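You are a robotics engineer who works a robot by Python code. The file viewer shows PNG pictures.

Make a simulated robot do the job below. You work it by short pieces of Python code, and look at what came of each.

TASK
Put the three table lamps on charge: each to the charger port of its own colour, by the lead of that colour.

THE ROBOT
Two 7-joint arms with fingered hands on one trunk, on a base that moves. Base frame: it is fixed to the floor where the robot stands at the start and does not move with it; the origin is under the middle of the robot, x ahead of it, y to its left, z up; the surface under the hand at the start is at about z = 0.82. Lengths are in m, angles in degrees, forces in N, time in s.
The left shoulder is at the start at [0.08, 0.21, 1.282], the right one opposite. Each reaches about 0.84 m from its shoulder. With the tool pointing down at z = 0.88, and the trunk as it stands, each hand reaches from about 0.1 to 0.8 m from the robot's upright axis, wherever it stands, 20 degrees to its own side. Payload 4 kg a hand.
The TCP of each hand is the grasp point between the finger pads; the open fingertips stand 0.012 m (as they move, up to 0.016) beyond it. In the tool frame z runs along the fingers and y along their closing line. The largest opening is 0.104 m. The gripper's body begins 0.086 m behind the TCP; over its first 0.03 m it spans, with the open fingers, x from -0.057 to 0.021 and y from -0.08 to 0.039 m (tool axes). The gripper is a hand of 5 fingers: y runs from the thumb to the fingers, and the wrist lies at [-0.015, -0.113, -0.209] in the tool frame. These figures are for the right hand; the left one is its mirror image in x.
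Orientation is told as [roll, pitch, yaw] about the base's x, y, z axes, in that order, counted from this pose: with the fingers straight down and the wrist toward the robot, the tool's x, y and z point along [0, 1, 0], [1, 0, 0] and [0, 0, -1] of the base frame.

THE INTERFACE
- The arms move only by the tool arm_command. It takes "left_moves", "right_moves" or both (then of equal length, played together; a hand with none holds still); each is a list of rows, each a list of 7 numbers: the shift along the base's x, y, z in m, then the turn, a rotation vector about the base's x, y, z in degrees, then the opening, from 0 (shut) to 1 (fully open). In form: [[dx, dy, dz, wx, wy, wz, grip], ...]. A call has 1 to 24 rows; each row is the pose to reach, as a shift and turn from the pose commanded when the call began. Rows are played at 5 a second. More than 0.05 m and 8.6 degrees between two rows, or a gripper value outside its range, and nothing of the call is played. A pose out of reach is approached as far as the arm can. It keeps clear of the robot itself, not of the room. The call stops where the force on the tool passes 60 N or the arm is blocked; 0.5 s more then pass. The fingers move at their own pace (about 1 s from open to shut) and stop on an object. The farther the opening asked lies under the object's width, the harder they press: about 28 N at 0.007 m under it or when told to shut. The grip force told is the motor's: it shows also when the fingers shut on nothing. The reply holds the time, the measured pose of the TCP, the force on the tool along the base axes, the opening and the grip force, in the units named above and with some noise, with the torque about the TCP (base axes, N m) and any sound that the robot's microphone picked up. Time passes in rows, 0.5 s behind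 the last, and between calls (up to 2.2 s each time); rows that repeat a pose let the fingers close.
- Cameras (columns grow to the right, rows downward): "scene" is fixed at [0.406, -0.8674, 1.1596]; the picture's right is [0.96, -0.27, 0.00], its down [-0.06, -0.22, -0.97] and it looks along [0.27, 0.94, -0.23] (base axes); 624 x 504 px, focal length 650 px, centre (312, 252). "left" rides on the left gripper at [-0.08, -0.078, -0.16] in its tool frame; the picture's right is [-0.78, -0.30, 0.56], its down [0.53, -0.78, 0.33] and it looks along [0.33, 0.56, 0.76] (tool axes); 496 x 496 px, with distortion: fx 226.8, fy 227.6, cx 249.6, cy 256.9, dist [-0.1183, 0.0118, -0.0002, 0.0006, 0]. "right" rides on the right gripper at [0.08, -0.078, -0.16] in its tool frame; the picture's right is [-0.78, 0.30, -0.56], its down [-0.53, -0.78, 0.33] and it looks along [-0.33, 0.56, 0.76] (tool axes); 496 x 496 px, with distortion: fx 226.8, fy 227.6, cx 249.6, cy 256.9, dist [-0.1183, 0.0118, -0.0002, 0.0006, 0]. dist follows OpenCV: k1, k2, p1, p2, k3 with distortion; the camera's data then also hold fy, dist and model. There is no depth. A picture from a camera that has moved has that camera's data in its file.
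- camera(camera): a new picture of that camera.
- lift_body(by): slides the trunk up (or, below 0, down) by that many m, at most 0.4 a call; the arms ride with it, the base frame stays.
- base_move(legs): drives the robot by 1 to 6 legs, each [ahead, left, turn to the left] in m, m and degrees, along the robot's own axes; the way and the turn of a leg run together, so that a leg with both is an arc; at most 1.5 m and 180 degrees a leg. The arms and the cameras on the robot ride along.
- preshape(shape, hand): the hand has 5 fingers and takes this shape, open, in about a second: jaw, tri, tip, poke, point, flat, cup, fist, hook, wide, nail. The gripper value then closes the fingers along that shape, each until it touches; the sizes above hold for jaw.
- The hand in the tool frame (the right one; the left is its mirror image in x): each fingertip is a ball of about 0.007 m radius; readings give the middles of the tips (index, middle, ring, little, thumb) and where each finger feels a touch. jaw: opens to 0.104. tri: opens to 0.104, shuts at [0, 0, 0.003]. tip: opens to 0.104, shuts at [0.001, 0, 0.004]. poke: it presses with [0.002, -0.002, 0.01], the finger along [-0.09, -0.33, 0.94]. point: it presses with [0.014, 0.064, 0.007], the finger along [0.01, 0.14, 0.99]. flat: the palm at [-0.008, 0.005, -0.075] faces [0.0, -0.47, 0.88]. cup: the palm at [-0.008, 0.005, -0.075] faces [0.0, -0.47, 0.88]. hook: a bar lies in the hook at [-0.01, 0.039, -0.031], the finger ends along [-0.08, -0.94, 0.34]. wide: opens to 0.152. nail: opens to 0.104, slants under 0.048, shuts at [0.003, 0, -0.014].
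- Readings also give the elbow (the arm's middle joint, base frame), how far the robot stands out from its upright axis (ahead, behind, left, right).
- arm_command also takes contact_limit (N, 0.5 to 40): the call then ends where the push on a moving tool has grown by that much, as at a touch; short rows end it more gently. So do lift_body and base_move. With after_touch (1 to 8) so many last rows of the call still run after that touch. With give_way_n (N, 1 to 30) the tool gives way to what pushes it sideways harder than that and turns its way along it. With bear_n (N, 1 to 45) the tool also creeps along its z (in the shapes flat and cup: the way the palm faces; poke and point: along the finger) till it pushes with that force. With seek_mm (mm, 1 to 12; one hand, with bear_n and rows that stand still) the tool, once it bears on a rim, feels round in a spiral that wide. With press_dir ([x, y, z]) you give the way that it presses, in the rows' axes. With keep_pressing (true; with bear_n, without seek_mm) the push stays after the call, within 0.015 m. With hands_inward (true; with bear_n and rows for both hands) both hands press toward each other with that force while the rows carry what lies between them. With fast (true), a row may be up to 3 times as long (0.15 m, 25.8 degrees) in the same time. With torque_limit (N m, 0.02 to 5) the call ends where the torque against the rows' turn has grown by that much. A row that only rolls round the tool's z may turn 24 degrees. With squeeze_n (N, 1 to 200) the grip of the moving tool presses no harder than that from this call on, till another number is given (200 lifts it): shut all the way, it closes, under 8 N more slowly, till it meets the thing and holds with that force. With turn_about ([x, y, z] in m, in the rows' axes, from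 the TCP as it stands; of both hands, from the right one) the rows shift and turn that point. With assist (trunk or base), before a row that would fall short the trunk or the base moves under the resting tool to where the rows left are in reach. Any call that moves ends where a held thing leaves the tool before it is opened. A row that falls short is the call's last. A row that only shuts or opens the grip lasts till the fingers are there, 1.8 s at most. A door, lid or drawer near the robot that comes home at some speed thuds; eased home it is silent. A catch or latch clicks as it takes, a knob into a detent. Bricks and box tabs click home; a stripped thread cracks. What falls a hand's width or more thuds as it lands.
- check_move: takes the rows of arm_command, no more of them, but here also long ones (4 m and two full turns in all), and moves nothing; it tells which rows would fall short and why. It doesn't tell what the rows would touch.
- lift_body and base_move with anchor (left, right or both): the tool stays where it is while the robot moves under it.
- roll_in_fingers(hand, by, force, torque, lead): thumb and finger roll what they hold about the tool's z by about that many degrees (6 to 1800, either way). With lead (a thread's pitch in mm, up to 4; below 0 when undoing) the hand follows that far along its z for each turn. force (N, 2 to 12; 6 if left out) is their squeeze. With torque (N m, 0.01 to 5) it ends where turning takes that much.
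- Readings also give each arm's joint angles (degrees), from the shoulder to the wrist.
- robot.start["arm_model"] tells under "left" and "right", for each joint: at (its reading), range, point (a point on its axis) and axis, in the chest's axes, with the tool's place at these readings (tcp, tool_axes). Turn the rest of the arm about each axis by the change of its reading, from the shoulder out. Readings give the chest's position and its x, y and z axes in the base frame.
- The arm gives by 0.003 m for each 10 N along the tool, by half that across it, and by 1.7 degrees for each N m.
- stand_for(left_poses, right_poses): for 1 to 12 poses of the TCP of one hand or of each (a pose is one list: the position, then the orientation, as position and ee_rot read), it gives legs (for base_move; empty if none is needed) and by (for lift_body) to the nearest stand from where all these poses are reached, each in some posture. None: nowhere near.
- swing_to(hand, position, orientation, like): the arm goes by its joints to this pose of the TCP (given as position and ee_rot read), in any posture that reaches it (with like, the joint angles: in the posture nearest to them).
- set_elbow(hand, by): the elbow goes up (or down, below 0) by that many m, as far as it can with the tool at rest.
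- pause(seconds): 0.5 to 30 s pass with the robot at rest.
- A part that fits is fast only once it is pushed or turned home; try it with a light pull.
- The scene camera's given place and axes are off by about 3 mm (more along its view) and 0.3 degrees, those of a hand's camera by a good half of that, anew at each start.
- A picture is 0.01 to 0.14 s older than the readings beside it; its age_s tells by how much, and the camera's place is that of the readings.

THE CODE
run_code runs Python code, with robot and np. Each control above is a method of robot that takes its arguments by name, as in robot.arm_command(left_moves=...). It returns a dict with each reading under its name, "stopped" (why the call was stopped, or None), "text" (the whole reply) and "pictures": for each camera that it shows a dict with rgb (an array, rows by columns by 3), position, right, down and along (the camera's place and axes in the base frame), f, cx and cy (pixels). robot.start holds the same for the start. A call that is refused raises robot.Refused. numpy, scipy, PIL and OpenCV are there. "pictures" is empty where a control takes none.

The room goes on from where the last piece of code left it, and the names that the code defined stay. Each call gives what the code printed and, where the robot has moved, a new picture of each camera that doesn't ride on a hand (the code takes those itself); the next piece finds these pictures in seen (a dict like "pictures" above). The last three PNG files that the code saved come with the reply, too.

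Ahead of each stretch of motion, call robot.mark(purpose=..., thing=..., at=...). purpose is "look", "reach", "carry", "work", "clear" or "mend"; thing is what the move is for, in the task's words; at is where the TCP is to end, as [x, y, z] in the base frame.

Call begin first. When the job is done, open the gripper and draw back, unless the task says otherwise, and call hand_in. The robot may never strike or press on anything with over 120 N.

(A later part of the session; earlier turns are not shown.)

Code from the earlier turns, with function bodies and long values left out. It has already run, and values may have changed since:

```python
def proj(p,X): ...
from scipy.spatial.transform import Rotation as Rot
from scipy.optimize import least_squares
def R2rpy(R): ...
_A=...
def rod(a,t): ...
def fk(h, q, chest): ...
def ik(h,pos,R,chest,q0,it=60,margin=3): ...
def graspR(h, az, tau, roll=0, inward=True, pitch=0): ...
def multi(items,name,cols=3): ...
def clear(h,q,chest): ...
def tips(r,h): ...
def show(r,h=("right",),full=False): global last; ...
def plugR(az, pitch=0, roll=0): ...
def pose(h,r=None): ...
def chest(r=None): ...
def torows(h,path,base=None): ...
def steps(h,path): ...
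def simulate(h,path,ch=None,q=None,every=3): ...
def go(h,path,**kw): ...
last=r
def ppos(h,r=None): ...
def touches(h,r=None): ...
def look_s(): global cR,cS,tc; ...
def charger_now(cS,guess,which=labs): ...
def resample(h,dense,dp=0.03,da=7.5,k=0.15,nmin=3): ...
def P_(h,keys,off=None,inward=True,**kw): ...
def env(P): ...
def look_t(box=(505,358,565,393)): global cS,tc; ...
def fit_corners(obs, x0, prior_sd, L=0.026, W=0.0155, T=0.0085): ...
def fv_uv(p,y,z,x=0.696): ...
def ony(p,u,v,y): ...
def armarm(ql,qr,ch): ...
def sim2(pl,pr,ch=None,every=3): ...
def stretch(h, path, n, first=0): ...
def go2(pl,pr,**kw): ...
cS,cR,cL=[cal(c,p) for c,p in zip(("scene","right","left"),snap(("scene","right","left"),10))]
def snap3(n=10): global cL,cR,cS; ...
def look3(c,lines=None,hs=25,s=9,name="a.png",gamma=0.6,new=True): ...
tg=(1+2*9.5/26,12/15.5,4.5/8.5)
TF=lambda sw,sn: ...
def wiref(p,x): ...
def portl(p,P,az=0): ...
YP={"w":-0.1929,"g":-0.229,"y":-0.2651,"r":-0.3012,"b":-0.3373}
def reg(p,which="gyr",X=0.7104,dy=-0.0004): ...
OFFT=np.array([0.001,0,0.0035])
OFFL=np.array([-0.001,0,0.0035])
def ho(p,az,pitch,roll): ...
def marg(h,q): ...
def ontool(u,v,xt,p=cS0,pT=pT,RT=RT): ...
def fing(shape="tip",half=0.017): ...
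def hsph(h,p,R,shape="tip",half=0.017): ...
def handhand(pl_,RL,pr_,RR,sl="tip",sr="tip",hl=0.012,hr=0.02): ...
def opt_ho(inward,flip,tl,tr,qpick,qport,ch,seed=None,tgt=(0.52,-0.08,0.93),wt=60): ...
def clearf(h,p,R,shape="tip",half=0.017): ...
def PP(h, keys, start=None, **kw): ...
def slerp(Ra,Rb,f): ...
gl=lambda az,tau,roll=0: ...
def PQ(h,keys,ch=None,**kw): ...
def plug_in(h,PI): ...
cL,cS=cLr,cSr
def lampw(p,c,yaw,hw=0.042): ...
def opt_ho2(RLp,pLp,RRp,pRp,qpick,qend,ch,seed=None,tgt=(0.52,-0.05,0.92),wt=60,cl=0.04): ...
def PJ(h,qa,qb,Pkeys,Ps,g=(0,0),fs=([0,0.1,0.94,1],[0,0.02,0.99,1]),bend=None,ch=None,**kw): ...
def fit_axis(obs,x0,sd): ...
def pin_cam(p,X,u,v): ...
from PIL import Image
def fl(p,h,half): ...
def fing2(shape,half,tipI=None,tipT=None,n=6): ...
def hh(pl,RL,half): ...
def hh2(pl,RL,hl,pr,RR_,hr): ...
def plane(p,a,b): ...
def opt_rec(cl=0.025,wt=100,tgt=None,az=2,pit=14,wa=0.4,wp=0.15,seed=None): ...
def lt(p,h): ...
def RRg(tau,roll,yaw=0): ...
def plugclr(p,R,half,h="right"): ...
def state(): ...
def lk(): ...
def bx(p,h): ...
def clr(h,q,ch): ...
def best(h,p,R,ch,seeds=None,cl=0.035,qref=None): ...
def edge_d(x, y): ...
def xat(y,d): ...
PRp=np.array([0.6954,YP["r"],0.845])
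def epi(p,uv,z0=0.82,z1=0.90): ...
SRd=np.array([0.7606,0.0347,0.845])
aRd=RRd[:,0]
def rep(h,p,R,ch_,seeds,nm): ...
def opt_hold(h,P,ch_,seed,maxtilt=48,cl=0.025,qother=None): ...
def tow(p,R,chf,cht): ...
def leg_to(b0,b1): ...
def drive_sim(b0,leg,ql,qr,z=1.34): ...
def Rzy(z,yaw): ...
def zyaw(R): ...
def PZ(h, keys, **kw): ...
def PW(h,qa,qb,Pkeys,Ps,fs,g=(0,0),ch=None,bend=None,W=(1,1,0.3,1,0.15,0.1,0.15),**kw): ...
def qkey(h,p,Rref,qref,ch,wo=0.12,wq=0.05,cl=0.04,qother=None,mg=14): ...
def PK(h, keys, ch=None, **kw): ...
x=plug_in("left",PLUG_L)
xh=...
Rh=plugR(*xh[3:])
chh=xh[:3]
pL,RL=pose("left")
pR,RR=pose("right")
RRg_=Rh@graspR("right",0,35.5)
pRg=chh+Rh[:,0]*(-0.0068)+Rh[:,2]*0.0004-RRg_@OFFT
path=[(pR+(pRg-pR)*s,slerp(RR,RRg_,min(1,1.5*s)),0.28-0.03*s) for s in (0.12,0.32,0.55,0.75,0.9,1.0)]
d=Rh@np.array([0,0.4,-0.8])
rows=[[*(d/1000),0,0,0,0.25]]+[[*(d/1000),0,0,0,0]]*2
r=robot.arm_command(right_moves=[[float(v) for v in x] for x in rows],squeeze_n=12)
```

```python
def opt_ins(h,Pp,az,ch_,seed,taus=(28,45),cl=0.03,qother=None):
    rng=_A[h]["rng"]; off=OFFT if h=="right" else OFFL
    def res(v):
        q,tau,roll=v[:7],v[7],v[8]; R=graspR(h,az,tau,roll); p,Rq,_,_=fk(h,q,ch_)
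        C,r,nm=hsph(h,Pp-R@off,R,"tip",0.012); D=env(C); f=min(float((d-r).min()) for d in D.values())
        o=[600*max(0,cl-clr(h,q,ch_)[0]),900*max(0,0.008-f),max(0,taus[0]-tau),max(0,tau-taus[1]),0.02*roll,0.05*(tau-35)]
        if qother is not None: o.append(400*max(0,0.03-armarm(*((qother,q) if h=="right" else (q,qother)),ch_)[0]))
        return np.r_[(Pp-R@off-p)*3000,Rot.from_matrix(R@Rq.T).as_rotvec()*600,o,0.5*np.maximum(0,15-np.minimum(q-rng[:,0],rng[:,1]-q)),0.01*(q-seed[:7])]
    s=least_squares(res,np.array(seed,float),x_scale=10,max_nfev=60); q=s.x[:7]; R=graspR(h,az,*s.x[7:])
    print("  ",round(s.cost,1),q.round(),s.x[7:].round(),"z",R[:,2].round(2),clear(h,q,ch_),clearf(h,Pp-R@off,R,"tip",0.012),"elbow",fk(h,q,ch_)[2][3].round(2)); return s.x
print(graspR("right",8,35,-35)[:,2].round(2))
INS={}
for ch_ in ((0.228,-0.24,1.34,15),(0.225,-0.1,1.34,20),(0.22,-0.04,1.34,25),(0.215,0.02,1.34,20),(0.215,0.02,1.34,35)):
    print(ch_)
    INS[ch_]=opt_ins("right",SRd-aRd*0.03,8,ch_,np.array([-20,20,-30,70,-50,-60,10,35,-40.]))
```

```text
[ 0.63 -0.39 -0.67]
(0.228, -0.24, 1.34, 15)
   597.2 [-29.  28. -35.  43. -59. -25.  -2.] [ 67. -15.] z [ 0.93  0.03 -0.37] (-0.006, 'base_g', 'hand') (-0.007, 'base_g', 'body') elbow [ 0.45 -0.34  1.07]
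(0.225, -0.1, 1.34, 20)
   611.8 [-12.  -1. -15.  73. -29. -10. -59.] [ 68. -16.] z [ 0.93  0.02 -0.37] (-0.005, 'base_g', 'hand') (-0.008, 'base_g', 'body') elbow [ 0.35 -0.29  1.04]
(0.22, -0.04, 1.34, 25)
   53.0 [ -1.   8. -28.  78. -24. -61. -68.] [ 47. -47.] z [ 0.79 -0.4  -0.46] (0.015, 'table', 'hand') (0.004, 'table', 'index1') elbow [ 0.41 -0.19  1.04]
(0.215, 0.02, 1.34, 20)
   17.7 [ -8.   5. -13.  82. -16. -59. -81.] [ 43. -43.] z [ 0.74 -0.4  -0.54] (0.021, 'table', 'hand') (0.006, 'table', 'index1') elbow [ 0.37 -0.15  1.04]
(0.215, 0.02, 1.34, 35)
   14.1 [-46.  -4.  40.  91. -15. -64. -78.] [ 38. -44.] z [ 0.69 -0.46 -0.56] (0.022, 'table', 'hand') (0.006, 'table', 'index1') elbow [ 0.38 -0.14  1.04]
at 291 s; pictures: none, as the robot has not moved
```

```python
pR,RR=pose("right"); tc=touches("right").mean(0)
cNow=chh+Rh[:,2]*0.0008+Rh[:,1]*(-0.0005)
PLUG_R=(RR.T@(cNow-pR),RR.T@Rh)
b0=last["robot x, y, heading"]; leg=leg_to(b0,(0.226,-0.245,15)); print(leg)
drive_sim(b0,leg,np.array(last["left_joint angles"]),np.array(last["right_joint angles"]))
robot.mark(purpose="carry",thing="red lead's flat plug to the red port",at=[0.66,-0.301,0.848])
r=robot.base_move(legs=[leg]); show(r,("left","right"),True)
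```

```text
[0.010407091726545126, -0.2666036273731899, 35.3]
[  0.228   0.017   1.34  -20.265] 0.301 [ 0.571 -0.016  0.919] (0.049, 'table', 'hand') (0.054, 'lamp_g', 'hand')
[  0.216  -0.026   1.34  -14.387] 0.318 [ 0.561 -0.024  0.919] (0.049, 'table', 'hand') (0.055, 'lamp_g', 'hand')
[ 0.209 -0.069  1.34  -8.51 ] 0.33 [ 0.552 -0.032  0.919] (0.049, 'table', 'hand') (0.058, 'lamp_g', 'hand')
[ 0.207 -0.114  1.34  -2.632] 0.337 [ 0.543 -0.042  0.919] (0.047, 'base_g', 'hand') (0.06, 'lamp_g', 'hand')
[ 0.209 -0.158  1.34   3.245] 0.34 [ 0.536 -0.052  0.919] (0.047, 'base_g', 'hand') (0.063, 'lamp_g', 'hand')
[ 0.215 -0.202  1.34   9.123] 0.338 [ 0.53  -0.063  0.919] (0.049, 'base_g', 'hand') (0.067, 'lamp_g', 'hand')
[ 0.226 -0.245  1.34  15.   ] 0.332 [ 0.525 -0.074  0.919] (0.053, 'base_g', 'hand') (0.071, 'lamp_g', 'hand')
t 293.6 stopped: None
  left pos [0.5244, -0.0667, 0.9216] rot [-139.4, 82.0, -33.2] F [-2.6, -0.2, -0.8] T [0.01, 0.0, -0.04] w 0.0066 gf 8.3
   q [49.2, -6.6, -22.8, 85.4, 52.1, -102.3, 63.3] elbow [0.2145, -0.0611, 1.0459] tips [-0.0009, 0.0094, 0.0045] [0.0, -0.0106, 0.0023]
  right pos [0.5116, -0.0773, 0.9224] rot [-40.4, 11.7, 116.2] F [1.6, -0.3, 1.7] T [0.02, 0.01, 0.02] w 0.0118 gf 12.4
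   q [-14.7, -10.2, -35.2, 106.1, -2.2, -53.6, -71.2] elbow [0.3007, -0.4693, 1.0501] tips [0.002, 0.0126, 0.0043] [0.001, -0.0151, 0.0034]
  > left_touch: [[-0.0005, 0.005, 0.0038], -, -, -, [0.0, -0.0059, 0.0031]]
  > right_touch: [[0.0021, 0.0074, 0.004], -, -, -, [0.0006, -0.0103, 0.0029]]
 base [0.2217, -0.2426, 15.0] chest [0.2232, -0.2394, 1.3422] [-0.718, 0.122]
at 294 s; pictures: scene
```

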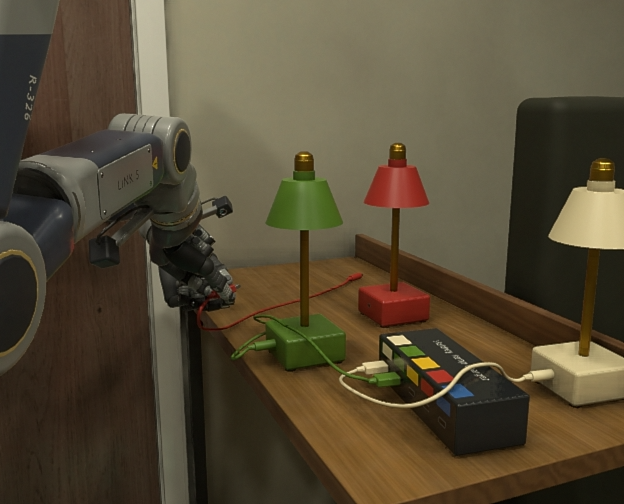

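```python
ch=chest(); pL,RL=pose("left"); pR,RR=pose("right"); ql0=np.array(last["left_joint angles"]); qr0=np.array(last["right_joint angles"])
RRe=np.eye(3)@PLUG_R[1].T; cPre=np.array([0.6954-0.0225-0.007,YP["r"],0.868]); pRe=cPre-RRe@PLUG_R[0]; print(pRe.round(4),np.round(R2rpy(RRe),1))
prp=PP("right",[(0,pR,RR,0),(1,pR+[0.002,-0.055,0.028],slerp(RR,RRe,0.2),0),(2,np.array([0.562,-0.235,0.96]),slerp(RR,RRe,0.65),0),(3,np.array([0.635,-0.295,0.92]),slerp(RR,RRe,0.95),0),(3.6,pRe,RRe,0)],dp=0.028,da=6,k=0.2)
qre=simulate("right",prp,every=4)
RC=graspR("left",104,0,11); pC=np.array([0.757,-0.266,0.8925]); qC=best("left",pC,RC,ch,seeds=[[-31,48,-38,42,6,-69,58]])[0][1]; print(qC.round(),clear("left",qC,ch),armarm(qC,qre,ch))
keys=[(0,pL,ql0,0.2)]
p1=pL-RL[:,2]*0.028; q1,_=ik("left",p1,RL,ch,ql0); keys.append((0.1,p1,q1,0.2))
for s,p,f,g,qo in ((0.27,[0.515,-0.03,0.99],0.2,0.15,None),(0.47,[0.535,-0.125,1.065],0.5,0.05,qre),(0.66,[0.615,-0.215,1.07],0.75,0,qre),(0.85,[0.725,-0.258,0.985],0.95,0,qre)):
    qref=keys[-1][2]+(qC-keys[-1][2])*(s-keys[-1][0])/(1-keys[-1][0])
    q=qkey("left",np.array(p),slerp(RL,RC,f),qref,ch,qother=qo,cl=0.035); print(s,q.round(),clear("left",q,ch),armarm(q,qre,ch)); keys.append((s,np.array(p),q,g))
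keys.append((1,pC,qC,0))
plp=PK("left",keys,dp=0.044,da=8.4,k=0.08)
```

```text
[ 0.658  -0.3007  0.8707] [-35.3   0.3  89.7]
right rows 17 max step [0.0248 2.7553]
0 [ 0.512 -0.082  0.928] True [-14. -10. -35. 107.  -1. -55. -72.] [ 0.3  -0.47  1.05] (0.07, 'lamp_g', 'hand')
4 [ 0.518 -0.153  0.954] True [-12. -24. -24. 120.   4. -54. -80.] [ 0.23 -0.49  1.07] (0.066, 'lamp_g', 'hand')
8 [ 0.561 -0.234  0.96 ] True [-10. -30.  -5. 125.  24. -55. -92.] [ 0.2  -0.49  1.09] (0.086, 'lamp_g', 'hand')
12 [ 0.628 -0.292  0.927] True [  -6.  -22.   11.  115.   40.  -58. -102.] [ 0.23 -0.47  1.07] (0.123, 'charger', 'hand')
16 [ 0.658 -0.301  0.871] True [  -6.  -17.   13.  101.   45.  -53. -110.] [ 0.25 -0.46  1.06] (0.059, 'charger', 'hand')
worst (0.059, 'charger', 'hand', 16)
[-32.  51. -38.  38.   6. -68.  59.] (0.049, 'lamp_g', 'fore') (0.045, 'hand', 'hand')
0.27 [  33.  -11.   -4.  110.   48. -101.   55.] (0.091, 'lamp_g', 'hand') (0.268, 'upper', 'upper')
0.47 [   8.   -1.  -20.  131.   21. -101.   68.] (0.033, 'lamp_g', 'hand') (0.238, 'hand', 'hand')
0.66 [  -8.   28.  -34.  108.   16. -101.   67.] (0.035, 'lamp_g', 'hand') (0.154, 'hand', 'hand')
0.85 [-24.  47. -37.  64.   9. -87.  60.] (0.06, 'lamp_g', 'fore') (0.087, 'hand', 'hand')
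left 24 [0.037  7.4211]
at 294 s; pictures: none, as the robot has not moved
```

```python
plp=PK("left",keys,dp=0.047,da=8.5,k=0.06)
pl=[(pL,RL,0.2)]+plp
pr=[(pR,RR,0)]*3+prp; pr=pr+[pr[-1]]*(len(pl)-len(pr)); print(len(pl),len(pr))
qlT,qrT=sim2(pl,pr,every=1)
print([clearf("left",a[0],a[1],"tip",0.007+0.052*a[2])[0] for a in pl])
print([handhand(a[0],a[1],b[0],b[1],hl=0.007+0.052*a[2],hr=0.0135)[0] for a,b in zip(pl,pr)])
print(robot.check_move(left_moves=torows("left",pl),right_moves=torows("right",pr))["text"])
```

```text
left 23 [0.0404 7.7113]
24 24
0 True True [  49.   -6.  -23.   85.   52. -102.   64.] [-15.  -9. -35. 106.  -1. -54. -71.] [(0.056, 'table', 'hand'), (0.072, 'lamp_g', 'hand'), (0.031, 'hand', 'hand')]
1 True True [  50.   -4.  -21.   83.   52. -105.   62.] [-15.  -9. -35. 106.  -1. -54. -71.] [(0.054, 'table', 'hand'), (0.072, 'lamp_g', 'hand'), (0.048, 'hand', 'hand')]
2 True True [  52.   -6.  -19.   88.   51. -105.   58.] [-15.  -9. -35. 106.  -1. -54. -71.] [(0.069, 'table', 'hand'), (0.072, 'lamp_g', 'hand'), (0.052, 'hand', 'hand')]
3 True True [  52.   -9.  -18.   96.   49. -104.   56.] [-14. -10. -35. 107.  -1. -55. -72.] [(0.091, 'table', 'hand'), (0.07, 'lamp_g', 'hand'), (0.053, 'hand', 'hand')]
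4 True True [  52.  -11.  -18.  103.   47. -103.   55.] [-14. -12. -34. 110.  -1. -56. -73.] [(0.101, 'lamp_g', 'hand'), (0.068, 'lamp_g', 'hand'), (0.061, 'hand', 'hand')]
5 True True [  51.  -12.  -18.  110.   45. -104.   53.] [-13. -15. -32. 114.  -1. -56. -74.] [(0.092, 'lamp_g', 'hand'), (0.065, 'lamp_g', 'hand'), (0.078, 'hand', 'hand')]
6 True True [  49.  -10.  -20.  114.   43. -105.   53.] [-13. -20. -29. 117.   1. -56. -77.] [(0.083, 'lamp_g', 'hand'), (0.066, 'lamp_g', 'hand'), (0.096, 'hand', 'hand')]
7 True True [  46.   -9.  -24.  119.   39. -106.   56.] [-12. -24. -24. 120.   4. -54. -80.] [(0.07, 'lamp_g', 'hand'), (0.066, 'lamp_g', 'hand'), (0.107, 'hand', 'hand')]
8 True True [  41.   -8.  -28.  125.   33. -105.   59.] [-12. -26. -20. 123.   8. -54. -83.] [(0.06, 'lamp_g', 'hand'), (0.067, 'lamp_g', 'hand'), (0.113, 'hand', 'hand')]
9 True True [  36.   -6.  -34.  129.   27. -104.   64.] [-11. -28. -15. 124.  13. -54. -86.] [(0.049, 'lamp_g', 'hand'), (0.071, 'lamp_g', 'hand'), (0.113, 'hand', 'hand')]
10 True True [  32.   -4.  -39.  131.   22. -102.   67.] [-10. -30. -10. 125.  18. -54. -89.] [(0.038, 'lamp_g', 'hand'), (0.077, 'lamp_g', 'hand'), (0.114, 'hand', 'hand')]
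11 True True [  28.   -1.  -43.  130.   20. -101.   67.] [-10. -30.  -5. 125.  24. -55. -92.] [(0.031, 'lamp_g', 'hand'), (0.086, 'lamp_g', 'hand'), (0.113, 'hand', 'hand')]
12 True True [ 25.   5. -46. 127.  21. -99.  69.] [ -9. -29.  -0. 124.  29. -56. -95.] [(0.027, 'lamp_g', 'hand'), (0.095, 'lamp_g', 'hand'), (0.111, 'hand', 'hand')]
13 True True [ 20.  13. -49. 123.  21. -98.  71.] [ -8. -27.   4. 122.  33. -57. -97.] [(0.022, 'lamp_g', 'hand'), (0.105, 'lamp_g', 'hand'), (0.11, 'hand', 'hand')]
14 True True [ 14.  21. -51. 118.  22. -97.  74.] [  -7.  -25.    8.  119.   37.  -58. -100.] [(0.019, 'lamp_g', 'hand'), (0.116, 'lamp_g', 'hand'), (0.113, 'hand', 'hand')]
15 True True [  8.  30. -52. 112.  23. -98.  76.] [  -6.  -22.   11.  115.   40.  -58. -102.] [(0.027, 'lamp_g', 'hand'), (0.123, 'charger', 'hand'), (0.117, 'hand', 'hand')]
16 True True [  2.  38. -52. 104.  24. -98.  76.] [  -6.  -20.   12.  110.   42.  -57. -105.] [(0.042, 'lamp_g', 'hand'), (0.099, 'charger', 'hand'), (0.121, 'hand', 'hand')]
17 True True [ -3.  43. -53.  95.  24. -96.  75.] [  -6.  -18.   12.  105.   43.  -55. -107.] [(0.057, 'lamp_g', 'hand'), (0.079, 'charger', 'hand'), (0.123, 'hand', 'hand')]
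18 True True [ -7.  47. -54.  85.  23. -93.  73.] [  -6.  -17.   13.  102.   44.  -53. -109.] [(0.076, 'lamp_g', 'hand'), (0.065, 'charger', 'hand'), (0.116, 'hand', 'hand')]
19 True True [-12.  51. -55.  75.  23. -89.  71.] [  -6.  -17.   13.  101.   45.  -53. -110.] [(0.066, 'lamp_g', 'fore'), (0.059, 'charger', 'hand'), (0.105, 'hand', 'hand')]
20 True True [-16.  53. -56.  64.  22. -84.  69.] [  -6.  -17.   13.  101.   45.  -53. -110.] [(0.056, 'lamp_g', 'fore'), (0.059, 'charger', 'hand'), (0.087, 'hand', 'hand')]
21 True True [-21.  55. -57.  52.  22. -78.  67.] [  -6.  -17.   13.  101.   45.  -53. -110.] [(0.048, 'lamp_g', 'fore'), (0.059, 'charger', 'hand'), (0.071, 'hand', 'hand')]
22 True True [-26.  55. -58.  42.  21. -70.  66.] [  -6.  -17.   13.  101.   45.  -53. -110.] [(0.042, 'lamp_g', 'fore'), (0.059, 'charger', 'hand'), (0.052, 'hand', 'hand')]
23 True True [-27.  55. -58.  38.  21. -67.  65.] [  -6.  -17.   13.  101.   45.  -53. -110.] [(0.04, 'lamp_g', 'fore'), (0.059, 'charger', 'hand'), (0.045, 'hand', 'hand')]
worst [(0.019, 'lamp_g', 'hand', 14), (0.059, 'charger', 'hand', 19), (0.031, 'hand', 'hand', 0)]
[0.05, 0.055, 0.065, 0.07, 0.065, 0.061, 0.054, 0.047, 0.04, 0.036, 0.032, 0.026, 0.019, 0.016, 0.015, 0.022, 0.045, 0.063, 0.079, 0.094, 0.092, 0.06, 0.021, 0.003]
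[0.0023, 0.0094, 0.0063, 0.005, 0.0114, 0.0259, 0.0425, 0.051, 0.0525, 0.0501, 0.0492, 0.0491, 0.0479, 0.0488, 0.0521, 0.0545, 0.0592, 0.0602, 0.0558, 0.0527, 0.0552, 0.0554, 0.0477, 0.0414]
every row is in reach
left fingertips at the last pose, as now bent (base frame): [[0.766, -0.267, 0.886], [0.765, -0.258, 0.95], [0.76, -0.242, 0.956], [0.756, -0.23, 0.961], [0.747, -0.271, 0.892]]
right fingertips at the last pose, as now bent (base frame): [[0.659, -0.292, 0.865], [0.631, -0.305, 0.923], [0.64, -0.308, 0.938], [0.648, -0.308, 0.948], [0.659, -0.319, 0.867]]
at 294 s; pictures: scene
```

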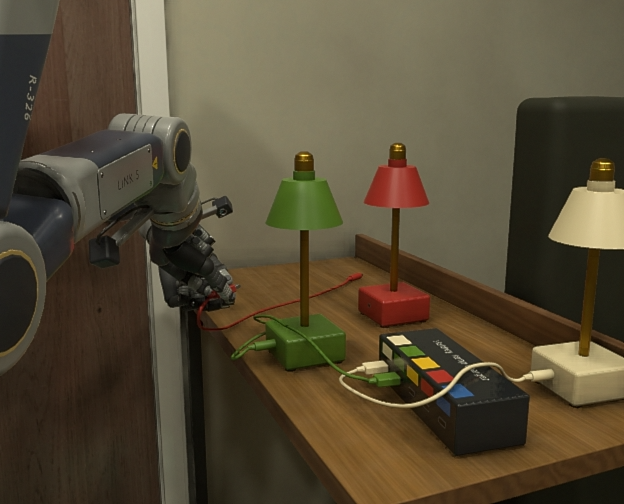

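```python
keys=[(0,pL,ql0,0.2)]
p1=pL-RL[:,2]*0.036; q1,_=ik("left",p1,RL,ch,ql0); keys.append((0.1,p1,q1,0.2))
for s,p,f,g,qo in ((0.27,[0.51,-0.028,0.99],0.2,0.15,None),(0.47,[0.518,-0.13,1.072],0.5,0.05,qre),(0.66,[0.60,-0.228,1.08],0.75,0,qre),(0.85,[0.725,-0.262,0.99],0.95,0,qre)):
    qref=keys[-1][2]+(qC-keys[-1][2])*(s-keys[-1][0])/(1-keys[-1][0])
    q=qkey("left",np.array(p),slerp(RL,RC,f),qref,ch,qother=qo,cl=0.048); keys.append((s,np.array(p),q,g))
keys.append((1,pC+[0,0,0.002],qC,0))
plp=PK("left",keys,dp=0.05,da=9.0,k=0.08)
pl=[(pL,RL,0.2)]+plp
pr=[(pR,RR,0)]*2+prp; pr=pr+[pr[-1]]*(len(pl)-len(pr)); print(len(pl),len(pr))
qlT,qrT=sim2(pl,pr,every=30)
cf=[clearf("left",a[0],a[1],"tip",0.007+0.052*a[2])[0] for a in pl]; print(cf)
hh_=[handhand(a[0],a[1],b[0],b[1],hl=0.007+0.052*a[2],hr=0.0135)[0] for a,b in zip(pl,pr)]; print(hh_)
print(steps("left",pl))
```

```text
left 22 [0.042 8.519]
23 23
0 True True [  49.   -6.  -23.   85.   52. -102.   64.] [-15.  -9. -35. 106.  -1. -54. -71.] [(0.056, 'table', 'hand'), (0.072, 'lamp_g', 'hand'), (0.031, 'hand', 'hand')]
22 True True [-27.  55. -60.  38.  22. -67.  66.] [  -6.  -17.   13.  101.   45.  -53. -110.] [(0.04, 'lamp_g', 'fore'), (0.059, 'charger', 'hand'), (0.046, 'hand', 'hand')]
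worst [(0.036, 'lamp_g', 'hand', 13), (0.059, 'charger', 'hand', 18), (0.031, 'hand', 'hand', 0)]
[0.05, 0.055, 0.063, 0.077, 0.07, 0.066, 0.059, 0.052, 0.047, 0.045, 0.045, 0.039, 0.036, 0.033, 0.038, 0.054, 0.07, 0.084, 0.098, 0.09, 0.061, 0.022, 0.005]
[0.0023, 0.0093, 0.016, 0.0146, 0.0245, 0.0449, 0.0617, 0.0654, 0.0636, 0.0584, 0.0553, 0.0507, 0.0485, 0.0502, 0.0544, 0.0602, 0.0616, 0.0582, 0.0541, 0.0567, 0.057, 0.0487, 0.042]
[0.042 8.519]
at 294 s; pictures: none, as the robot has not moved
```

```python
a,b=pl[-2],pl[-1]; pl2=pl[:-1]+[(a[0]*0.3+b[0]*0.7,slerp(a[1],b[1],0.7),0),b]; pr2=pr+[pr[-1]]
r=go2(pl2,pr2)
x=plug_in("right",PLUG_R); print(x.round(4))
look3(PRp+[-0.02,0,0.01],lines=lambda p: wiref(p,x)+portl(p,PRp),hs=45,s=7)
Image.fromarray(cS["rgb"]).crop((200,220,560,460)).resize((1440,960),Image.LANCZOS).save("s.png")
```

```text
t 300.4 stopped: None
  left pos [0.7585, -0.2699, 0.8923] rot [0.2, 10.6, 14.1] F [-0.4, -0.1, -0.4] T [0.03, -0.01, 0.02] w 0.0001 gf 7.9
   q [-27.3, 54.3, -57.3, 39.3, 19.6, -67.8, 66.0] elbow [0.4793, -0.051, 1.1582] tips [-0.0017, 0.0047, 0.0041] [-0.0002, -0.0051, 0.0029]
  right pos [0.6576, -0.3036, 0.8703] rot [-35.5, 0.6, 89.7] F [-0.3, 0.1, 0.1] T [-0.01, -0.06, -0.02] w 0.0126 gf 12.2
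   q [-8.8, -18.4, 14.6, 101.5, 45.2, -51.1, -109.6] elbow [0.2508, -0.4651, 1.0634] tips [0.002, 0.0126, 0.0043] [-0.0003, -0.0144, 0.0029]
  > right_touch: [[0.0022, 0.0082, 0.0043], -, -, -, [0.0003, -0.009, 0.0028]]
  > left joints allow a turn about the tool's z of: [80.0, -30.0]
  > right joints allow a turn about the tool's z of: [210.0, -70.0]
[ 0.6655 -0.3041  0.8676  0.0125  0.1675 -0.265 ]
at 300 s; pictures: scene, a.png, s.png
```

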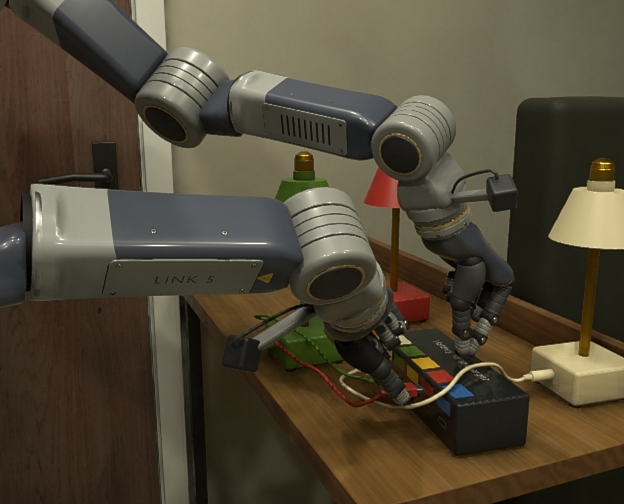

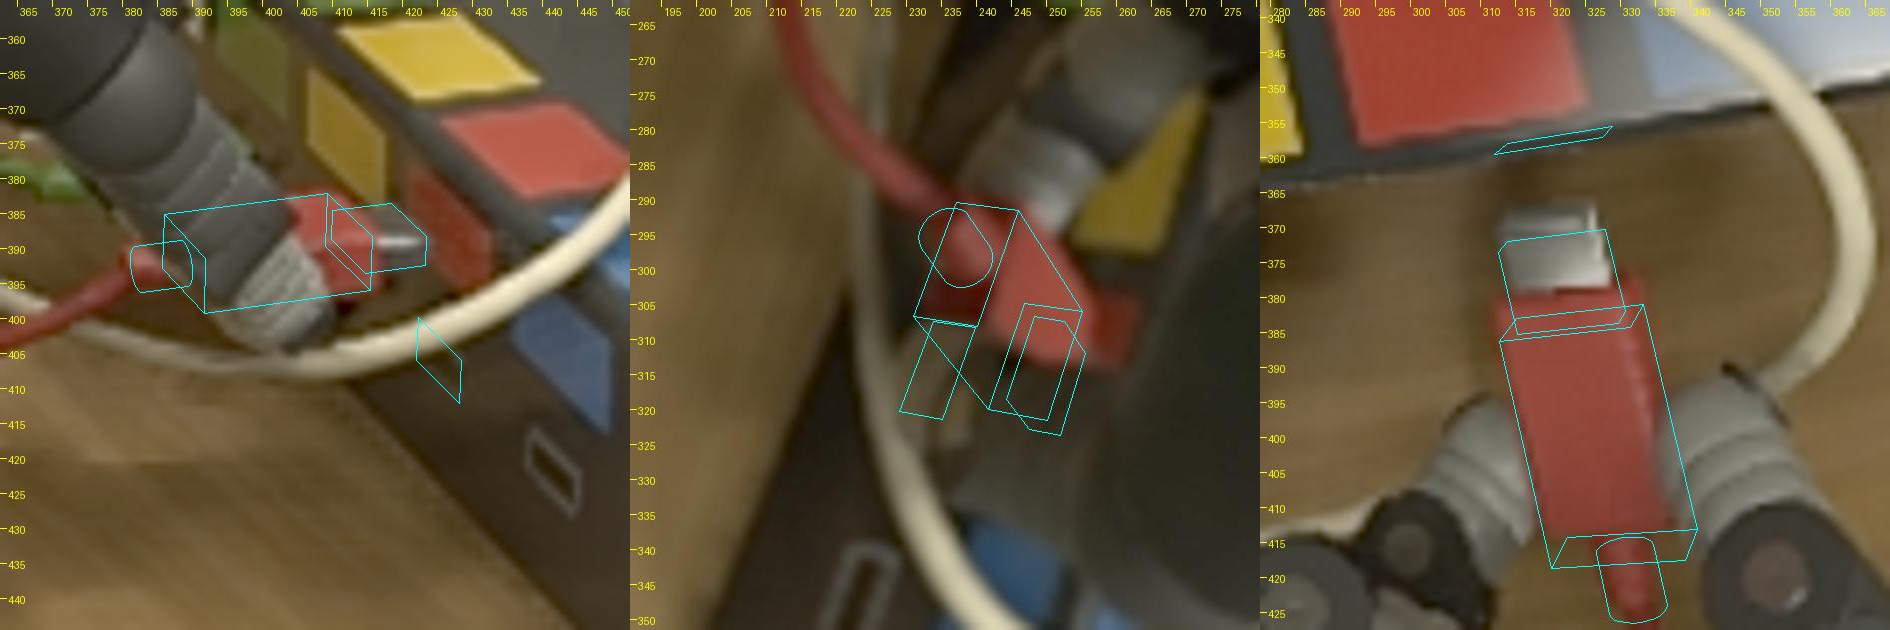

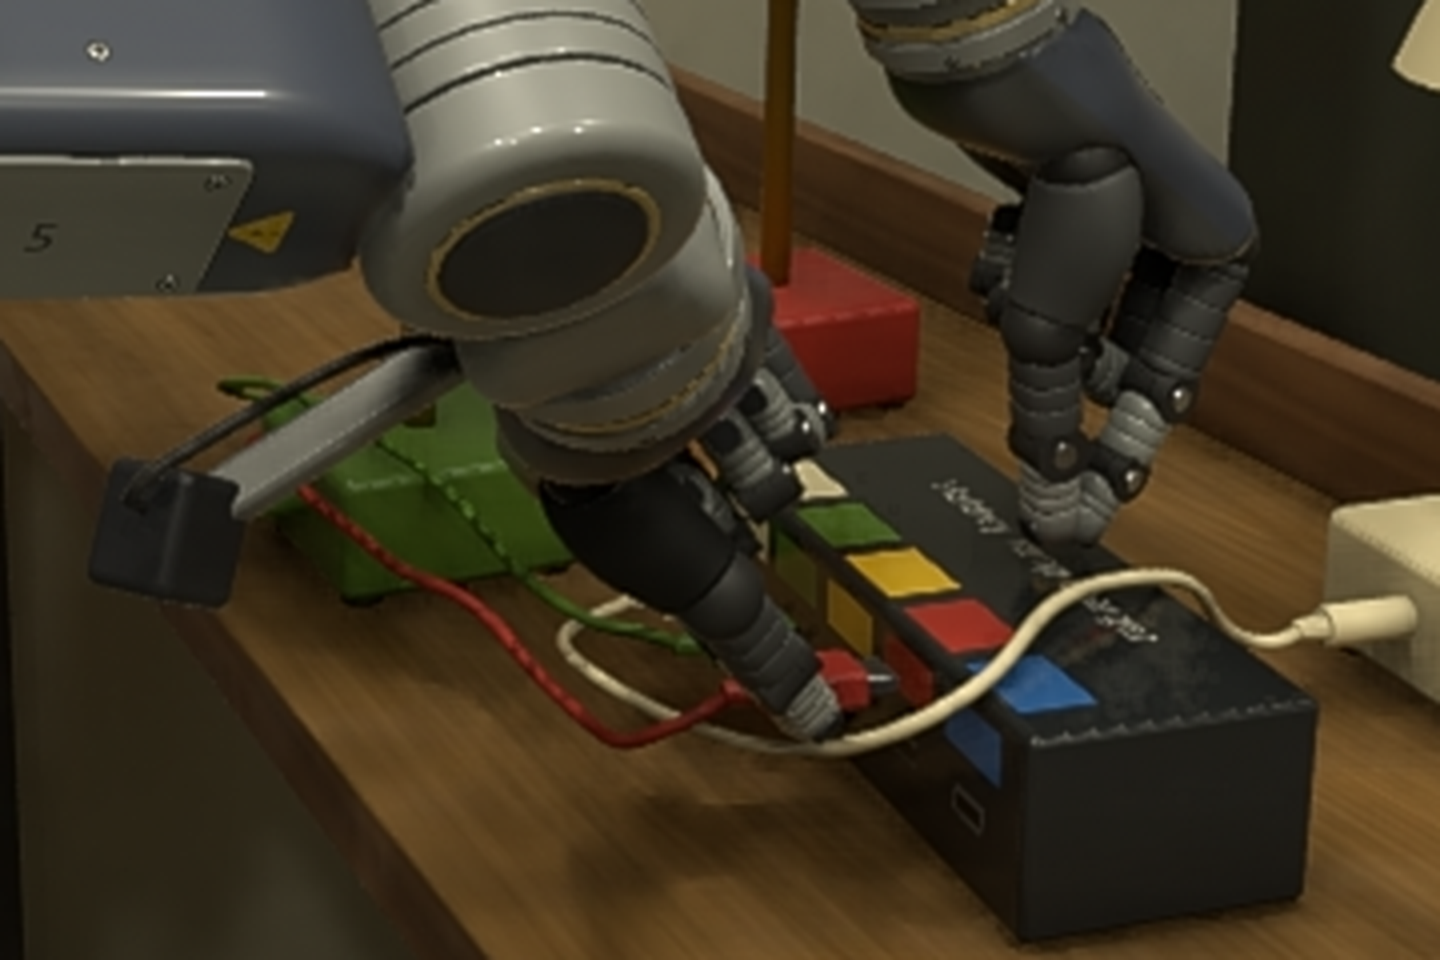

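```python
cLr=reg(cL,"gyr"); cSr=cS
Rx=plugR(*x[3:])
multi([(cS,(398,375,440,417),14,dict(gamma=0.6,lines=portl(cS,PRp))),(cLr,(300,360,352,422),10,dict(gamma=0.7))],"a.png",2)
for sg in ((-1,1,1),(-1,-1,1),(1,-1,1),(1,-1,-1),(1,1,1)):
    X=x[:3]+Rx@(np.array(sg)*[0.013,0.00775,0.00425]); print(sg,[proj(p,X)[0].round(1) for p in (cS,cR,cLr)])
print(tg, [proj(cS,[0.6954,YP[k],0.845])[0].round(1) for k in "yrb"])
```

```text
reg [-2.9 -2.   4. ] res [-0.3 -0.6 -0.6  0.   0.8  0.6 -0.6 -0.4  0.8]
(-1, 1, 1) [array([386. , 385.2]), array([246.1, 291.5]), array([318. , 413.1])]
(-1, -1, 1) [array([391.9, 391.5]), array([240.2, 308.1]), array([336.7, 411.9])]
(1, -1, 1) [array([415.7, 388.3]), array([250.2, 321.6]), array([328.9, 379.3])]
(1, -1, -1) [array([415.4, 396.1]), array([241.7, 320. ]), array([330.8, 376.3])]
(1, 1, 1) [array([409.3, 382.1]), array([255.2, 306. ]), array([310.7, 381.4])]
(1.7307692307692308, 0.7741935483870968, 0.5294117647058824) [array([410.7, 391.4]), array([425.2, 406. ]), array([441.2, 422.1])]
at 300 s; pictures: a.png
```

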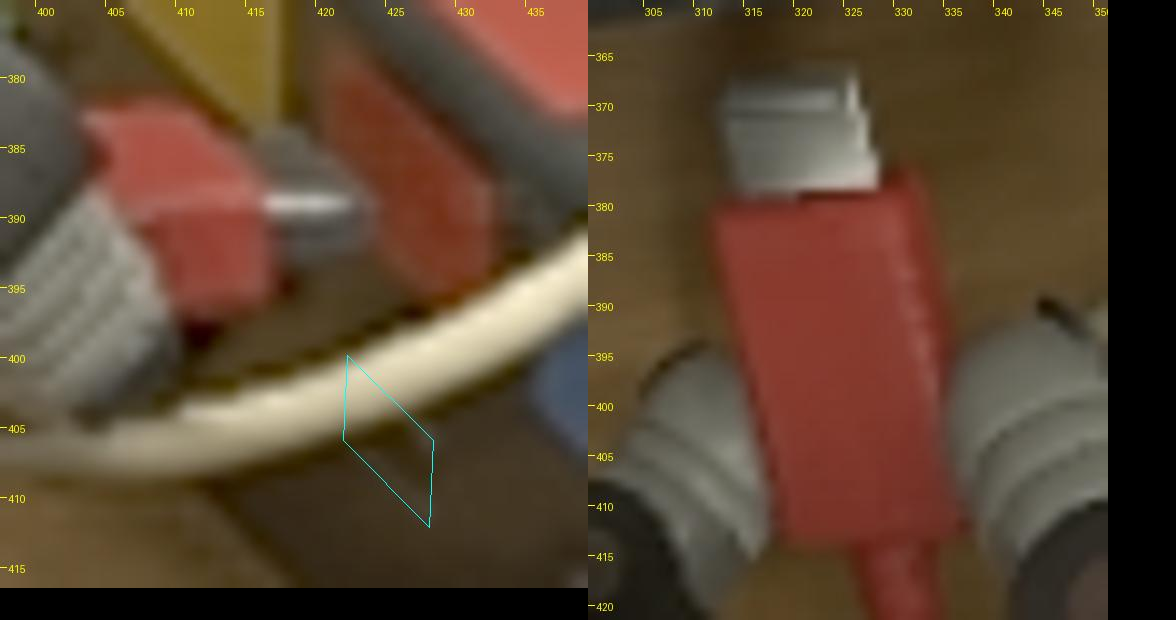

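```python
xi=fit_corners([(cLr,(1,1,1),311.7,380.3),(cLr,(1,-1,1),330,378.7),(cLr,(1,-1,-1),331.7,376),(cLr,(-1,1,1),318.5,414),(cLr,(-1,-1,1),336.8,412.8),
 (cS,(1,-1,1),416.3,388.8),(cS,(1,-1,-1),416.5,396.2),(cS,(1,1,1),410.3,381.7),(cS,(tg[0],-tg[1],0),424,389.6),(cLr,(tg[0],tg[1],tg[2]),312.3,368.7),(cLr,(tg[0],-tg[1],tg[2]),326,367.5)],x,[.003]*3+[3,2,2])
Ri=plugR(*xi[3:]); print("tip",(xi[:3]+Ri[:,0]*0.0225).round(4),"port",PRp)
look3(PRp+[-0.02,0,0.015],lines=lambda p: wiref(cLr if p is cL else p,xi),hs=36,s=8,new=False)
```

```text
fit [ 0.6657 -0.305   0.8687 -1.3253 -0.7394  0.4531] res [ 0.   0.7  0.2  0.5  0.3  0.4 -0.2 -0.8  0.5 -0.4  0.1 -0.7 -0.6 -0.3
 -0.   0.   0.1  0.7 -0.4 -0.2 -0.1 -0.6  0.  -0.1  0.1 -0.2 -0.2  0.1] sd [0.0001 0.0002 0.0003 0.5076 1.0527 1.217 ]
tip [ 0.6882 -0.3056  0.8684] port [ 0.6954 -0.3012  0.845 ]
at 300 s; pictures: a.png
```

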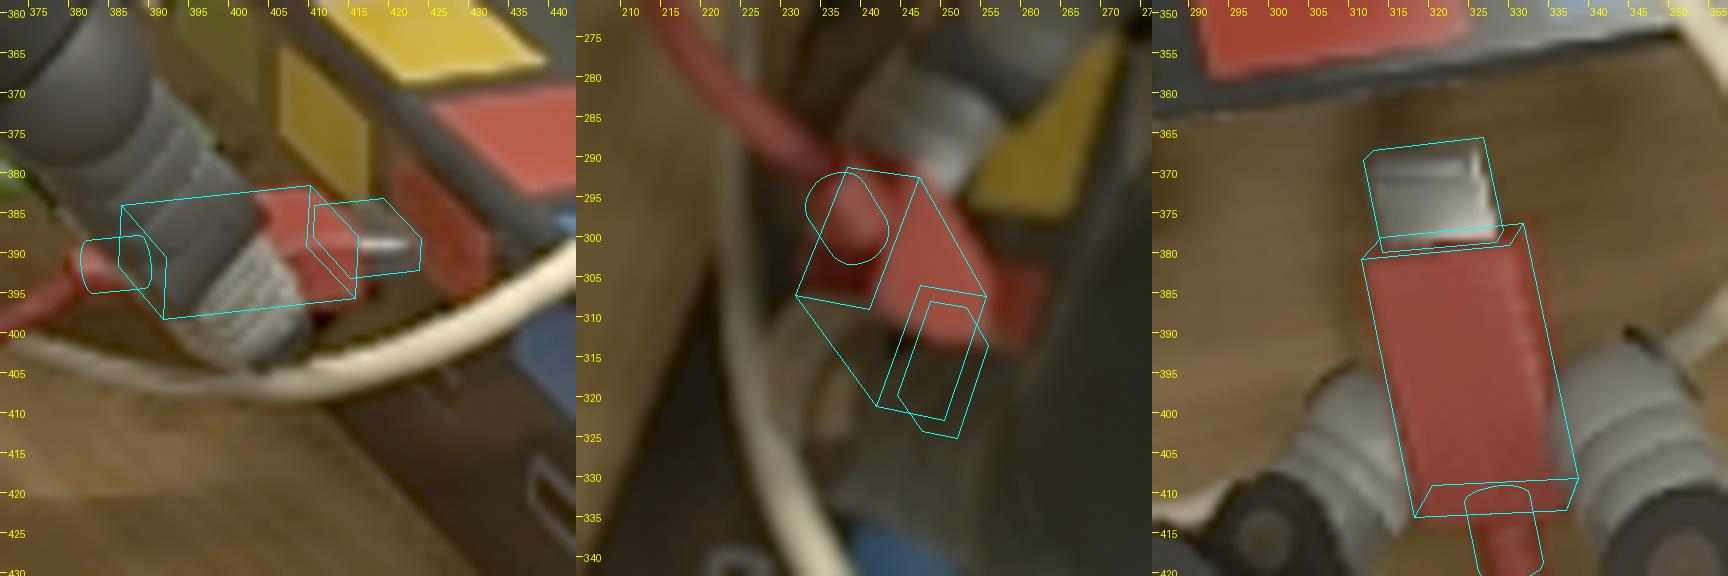

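```python
robot.mark(purpose="work",thing="red lead's flat plug into the red port",at=[0.674,-0.30,0.847])
d=np.array([0.004,0.0037,-0.0236]); wv=np.array([-0.3,-0.4,1.3])
S_=(0.15,0.42,0.7,0.9,1.0)
rowsR=[[d[0]*s**2,d[1]*min(1,1.4*s),d[2]*s,*(wv*s),0] for s in S_]
rowsL=[[0,0,-0.002*s,0,0,0,0] for s in S_]
r=robot.arm_command(left_moves=rowsL,right_moves=[[float(v) for v in x] for x in rowsR]); show(r,("left","right"))
r=robot.arm_command(left_moves=[[0,0,0,0,0,0,0]]*6,bear_n=17,press_dir=[0,0,-1],keep_pressing=True); show(r,("left","right"))
snap3(); cLr=reg(cL,"gyr")
def lkp():
    u,v=proj(cLr,PRp)[0].round().astype(int)
    multi([(cS,(398,385,442,425),14,dict(gamma=0.6,lines=portl(cS,PRp))),(cLr,(int(u-25),int(v-12),int(u+33),int(v+50)),9,dict(gamma=0.7,lines=portl(cLr,PRp))),(cR,(215,275,275,335),9,dict(gamma=0.6))],"a.png",3)
lkp()
```

```text
t 302.6 stopped: None
  left pos [0.7572, -0.2688, 0.8915] rot [0.2, 10.6, 14.2] F [-0.3, 0.5, -0.2] T [0.01, -0.03, 0.0] w 0.0001 gf 7.9
   q [-27.1, 54.1, -57.4, 39.5, 19.5, -67.7, 66.1] elbow [0.4826, -0.0532, 1.1569] tips [-0.0017, 0.0047, 0.0041] [-0.0002, -0.0051, 0.0029]
  right pos [0.6606, -0.2996, 0.8479] rot [-35.9, 0.7, 91.0] F [-0.7, 0.8, 0.2] T [-0.02, -0.01, -0.01] w 0.0126 gf 12.0
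   q [-9.4, -16.9, 15.0, 96.2, 47.9, -49.0, -114.5] elbow [0.2579, -0.4605, 1.0611] tips [0.002, 0.0126, 0.0043] [-0.0003, -0.0144, 0.0029]
  > right_touch: [[0.0022, 0.0078, 0.0036], -, -, -, [0.0005, -0.0095, 0.0028]]
  > left joints allow a turn about the tool's z of: [80.0, -30.0]
  > right joints allow a turn about the tool's z of: [40.0, -70.0]
t 303.9 stopped: None
  left pos [0.7599, -0.2669, 0.8884] rot [-0.3, 10.2, 14.0] F [-0.3, 4.3, 17.6] T [-0.08, -0.02, -0.02] w 0.0001 gf 7.9
   q [-27.6, 54.2, -57.1, 37.9, 19.2, -66.1, 65.9] elbow [0.4793, -0.0541, 1.161] tips [-0.002, 0.0009, 0.0026] [0.0008, -0.0081, 0.004]
  right pos [0.6604, -0.298, 0.8467] rot [-35.9, 0.7, 91.0] F [0.2, 0.0, -0.1] T [0.02, -0.02, -0.01] w 0.0126 gf 12.4
   q [-9.4, -16.7, 15.0, 96.0, 47.8, -49.0, -114.5] elbow [0.2588, -0.4623, 1.0606] tips [0.002, 0.0126, 0.0043] [-0.0003, -0.0144, 0.0029]
  > left_touch: [[-0.0033, 0.0009, 0.0085], -, -, -, -]
  > right_touch: [[0.0021, 0.008, 0.0034], -, -, -, [0.0007, -0.0091, 0.0035]]
  > left joints allow a turn about the tool's z of: [80.0, -30.0]
reg [-2.5 -2.   5. ] res [-0.3 -0.4 -0.8 -0.3  1.   0.6 -0.5 -0.4  1. ]
at 304 s; pictures: scene, a.png
```

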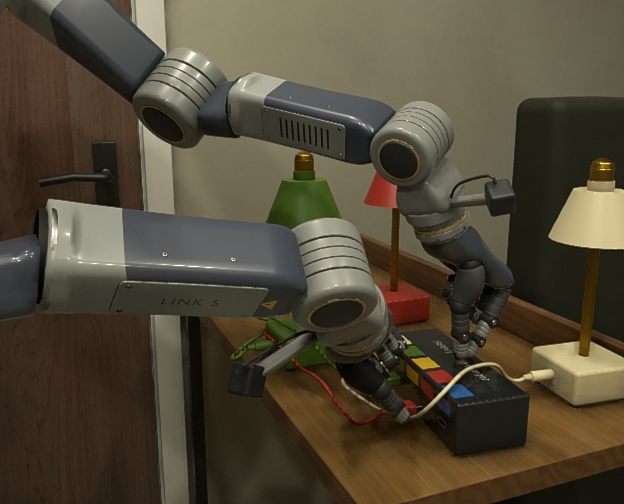

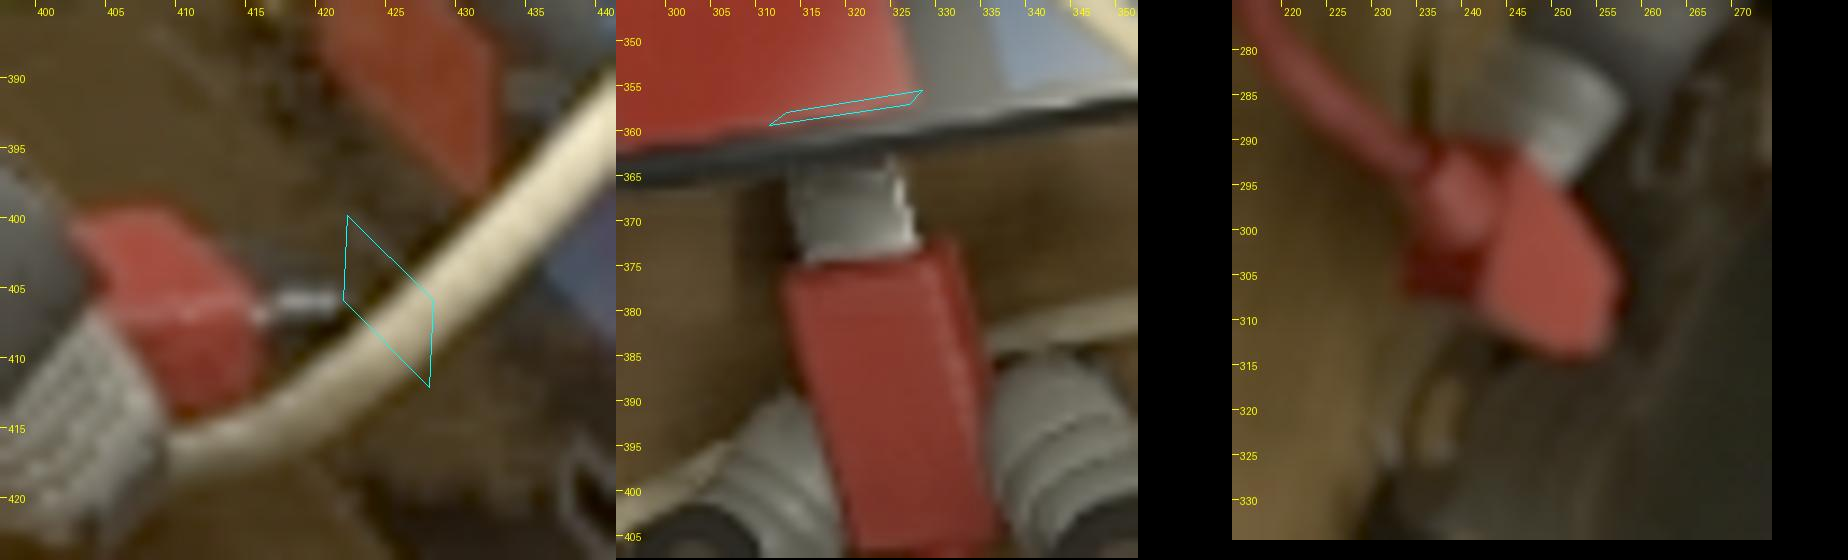

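```python
x=plug_in("right",PLUG_R); print(x.round(4))
xi=fit_corners([(cLr,(1,1,1),313.2,375.3),(cLr,(1,-1,1),330,373.7),(cLr,(1,-1,-1),331.7,371.7),(cLr,(-1,1,1),320.3,406.7),(cLr,(-1,-1,1),337,405.5),
 (cS,(1,-1,1),415.7,406.2),(cS,(1,1,1),409.5,399.2),(cS,(0.2,-1,1),406,407.4)],x,[.003]*3+[3,2,2])
Ri=plugR(*xi[3:]); print("tip",(xi[:3]+Ri[:,0]*0.0225).round(4),"port",PRp)
```

```text
[ 0.6684 -0.2983  0.8441  1.3177  0.5669 -0.3672]
fit [ 0.668  -0.3001  0.8463 -0.0836 -1.9634  0.6788] res [ 0.1  0.9  0.2  0.3  0.1  0.2 -0.5 -0.6  0.2 -0.8 -0.1 -0.1 -0.2  0.2
  0.2 -0.3 -0.1 -0.2  0.3 -0.2 -0.5  0.2] sd [0.0001 0.0002 0.0003 0.6244 1.2813 1.2609]
tip [ 0.6904 -0.3001  0.8456] port [ 0.6954 -0.3012  0.845 ]
at 304 s; pictures: none, as the robot has not moved
```

```python
def statep():
    print("  pinch rel port (mm)",((ppos("right")-PRp)*1000).round(1),"F",last["right_force"],"w",last["right_width"],"leftF",last["left_force"])
statep()
rows=[[a/1000,y/1000,z/1000,0,0,0,0] for a,y,z in ((1.5,-0.7,-0.3),(3.5,-1.1,-0.4),(5.5,-1.1,-0.4),(7.5,-1.2,-0.4),(9.5,-1.3,-0.3))]
r=robot.arm_command(right_moves=rows,contact_limit=4,squeeze_n=16); show(r); statep()
snap3(); cLr=reg(cL,"gyr"); lkp()
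```

```text
pinch rel port (mm) [-33.6   2.3  -1.7] F [0.2, 0.0, -0.1] w 0.0126 leftF [-0.3, 4.3, 17.6]
t 305.7 stopped: stopped in row 5 (right hand): the force on the tool changed by as much as was asked; the commanded pose now lies on the row's line, as far along as the tool got
  right pos [0.668, -0.3002, 0.8456] rot [-35.9, 0.7, 91.0] F [-2.3, 0.3, 0.0] T [-0.02, -0.01, -0.01] w 0.0114 gf 15.9
   q [-9.4, -15.3, 15.8, 94.7, 48.0, -49.8, -115.2] elbow [0.2654, -0.4613, 1.0567] tips [0.0015, 0.0122, 0.0037] [-0.0003, -0.0144, 0.0029]
  > left_touch: [[-0.0028, 0.0016, 0.0076], -, -, -, -]
  > right_touch: [[0.0007, 0.008, 0.0038], -, -, -, [0.0005, -0.0089, 0.0029]]
  > right joints allow a turn about the tool's z of: [40.0, -70.0]
  > stopped in row 5 (right hand): the force on the tool changed by as much as was asked; the commanded pose now lies on the row's line, as far along as the tool got
  pinch rel port (mm) [-25.9  -0.1  -2.4] F [-2.3, 0.3, 0.0] w 0.0114 leftF [0.0, 3.3, 15.3]
reg [-2.3 -2.1  5.3] res [-0.4 -0.5 -0.7 -0.2  1.   0.7 -0.5 -0.4  1.1]
at 306 s; pictures: scene, a.png
```

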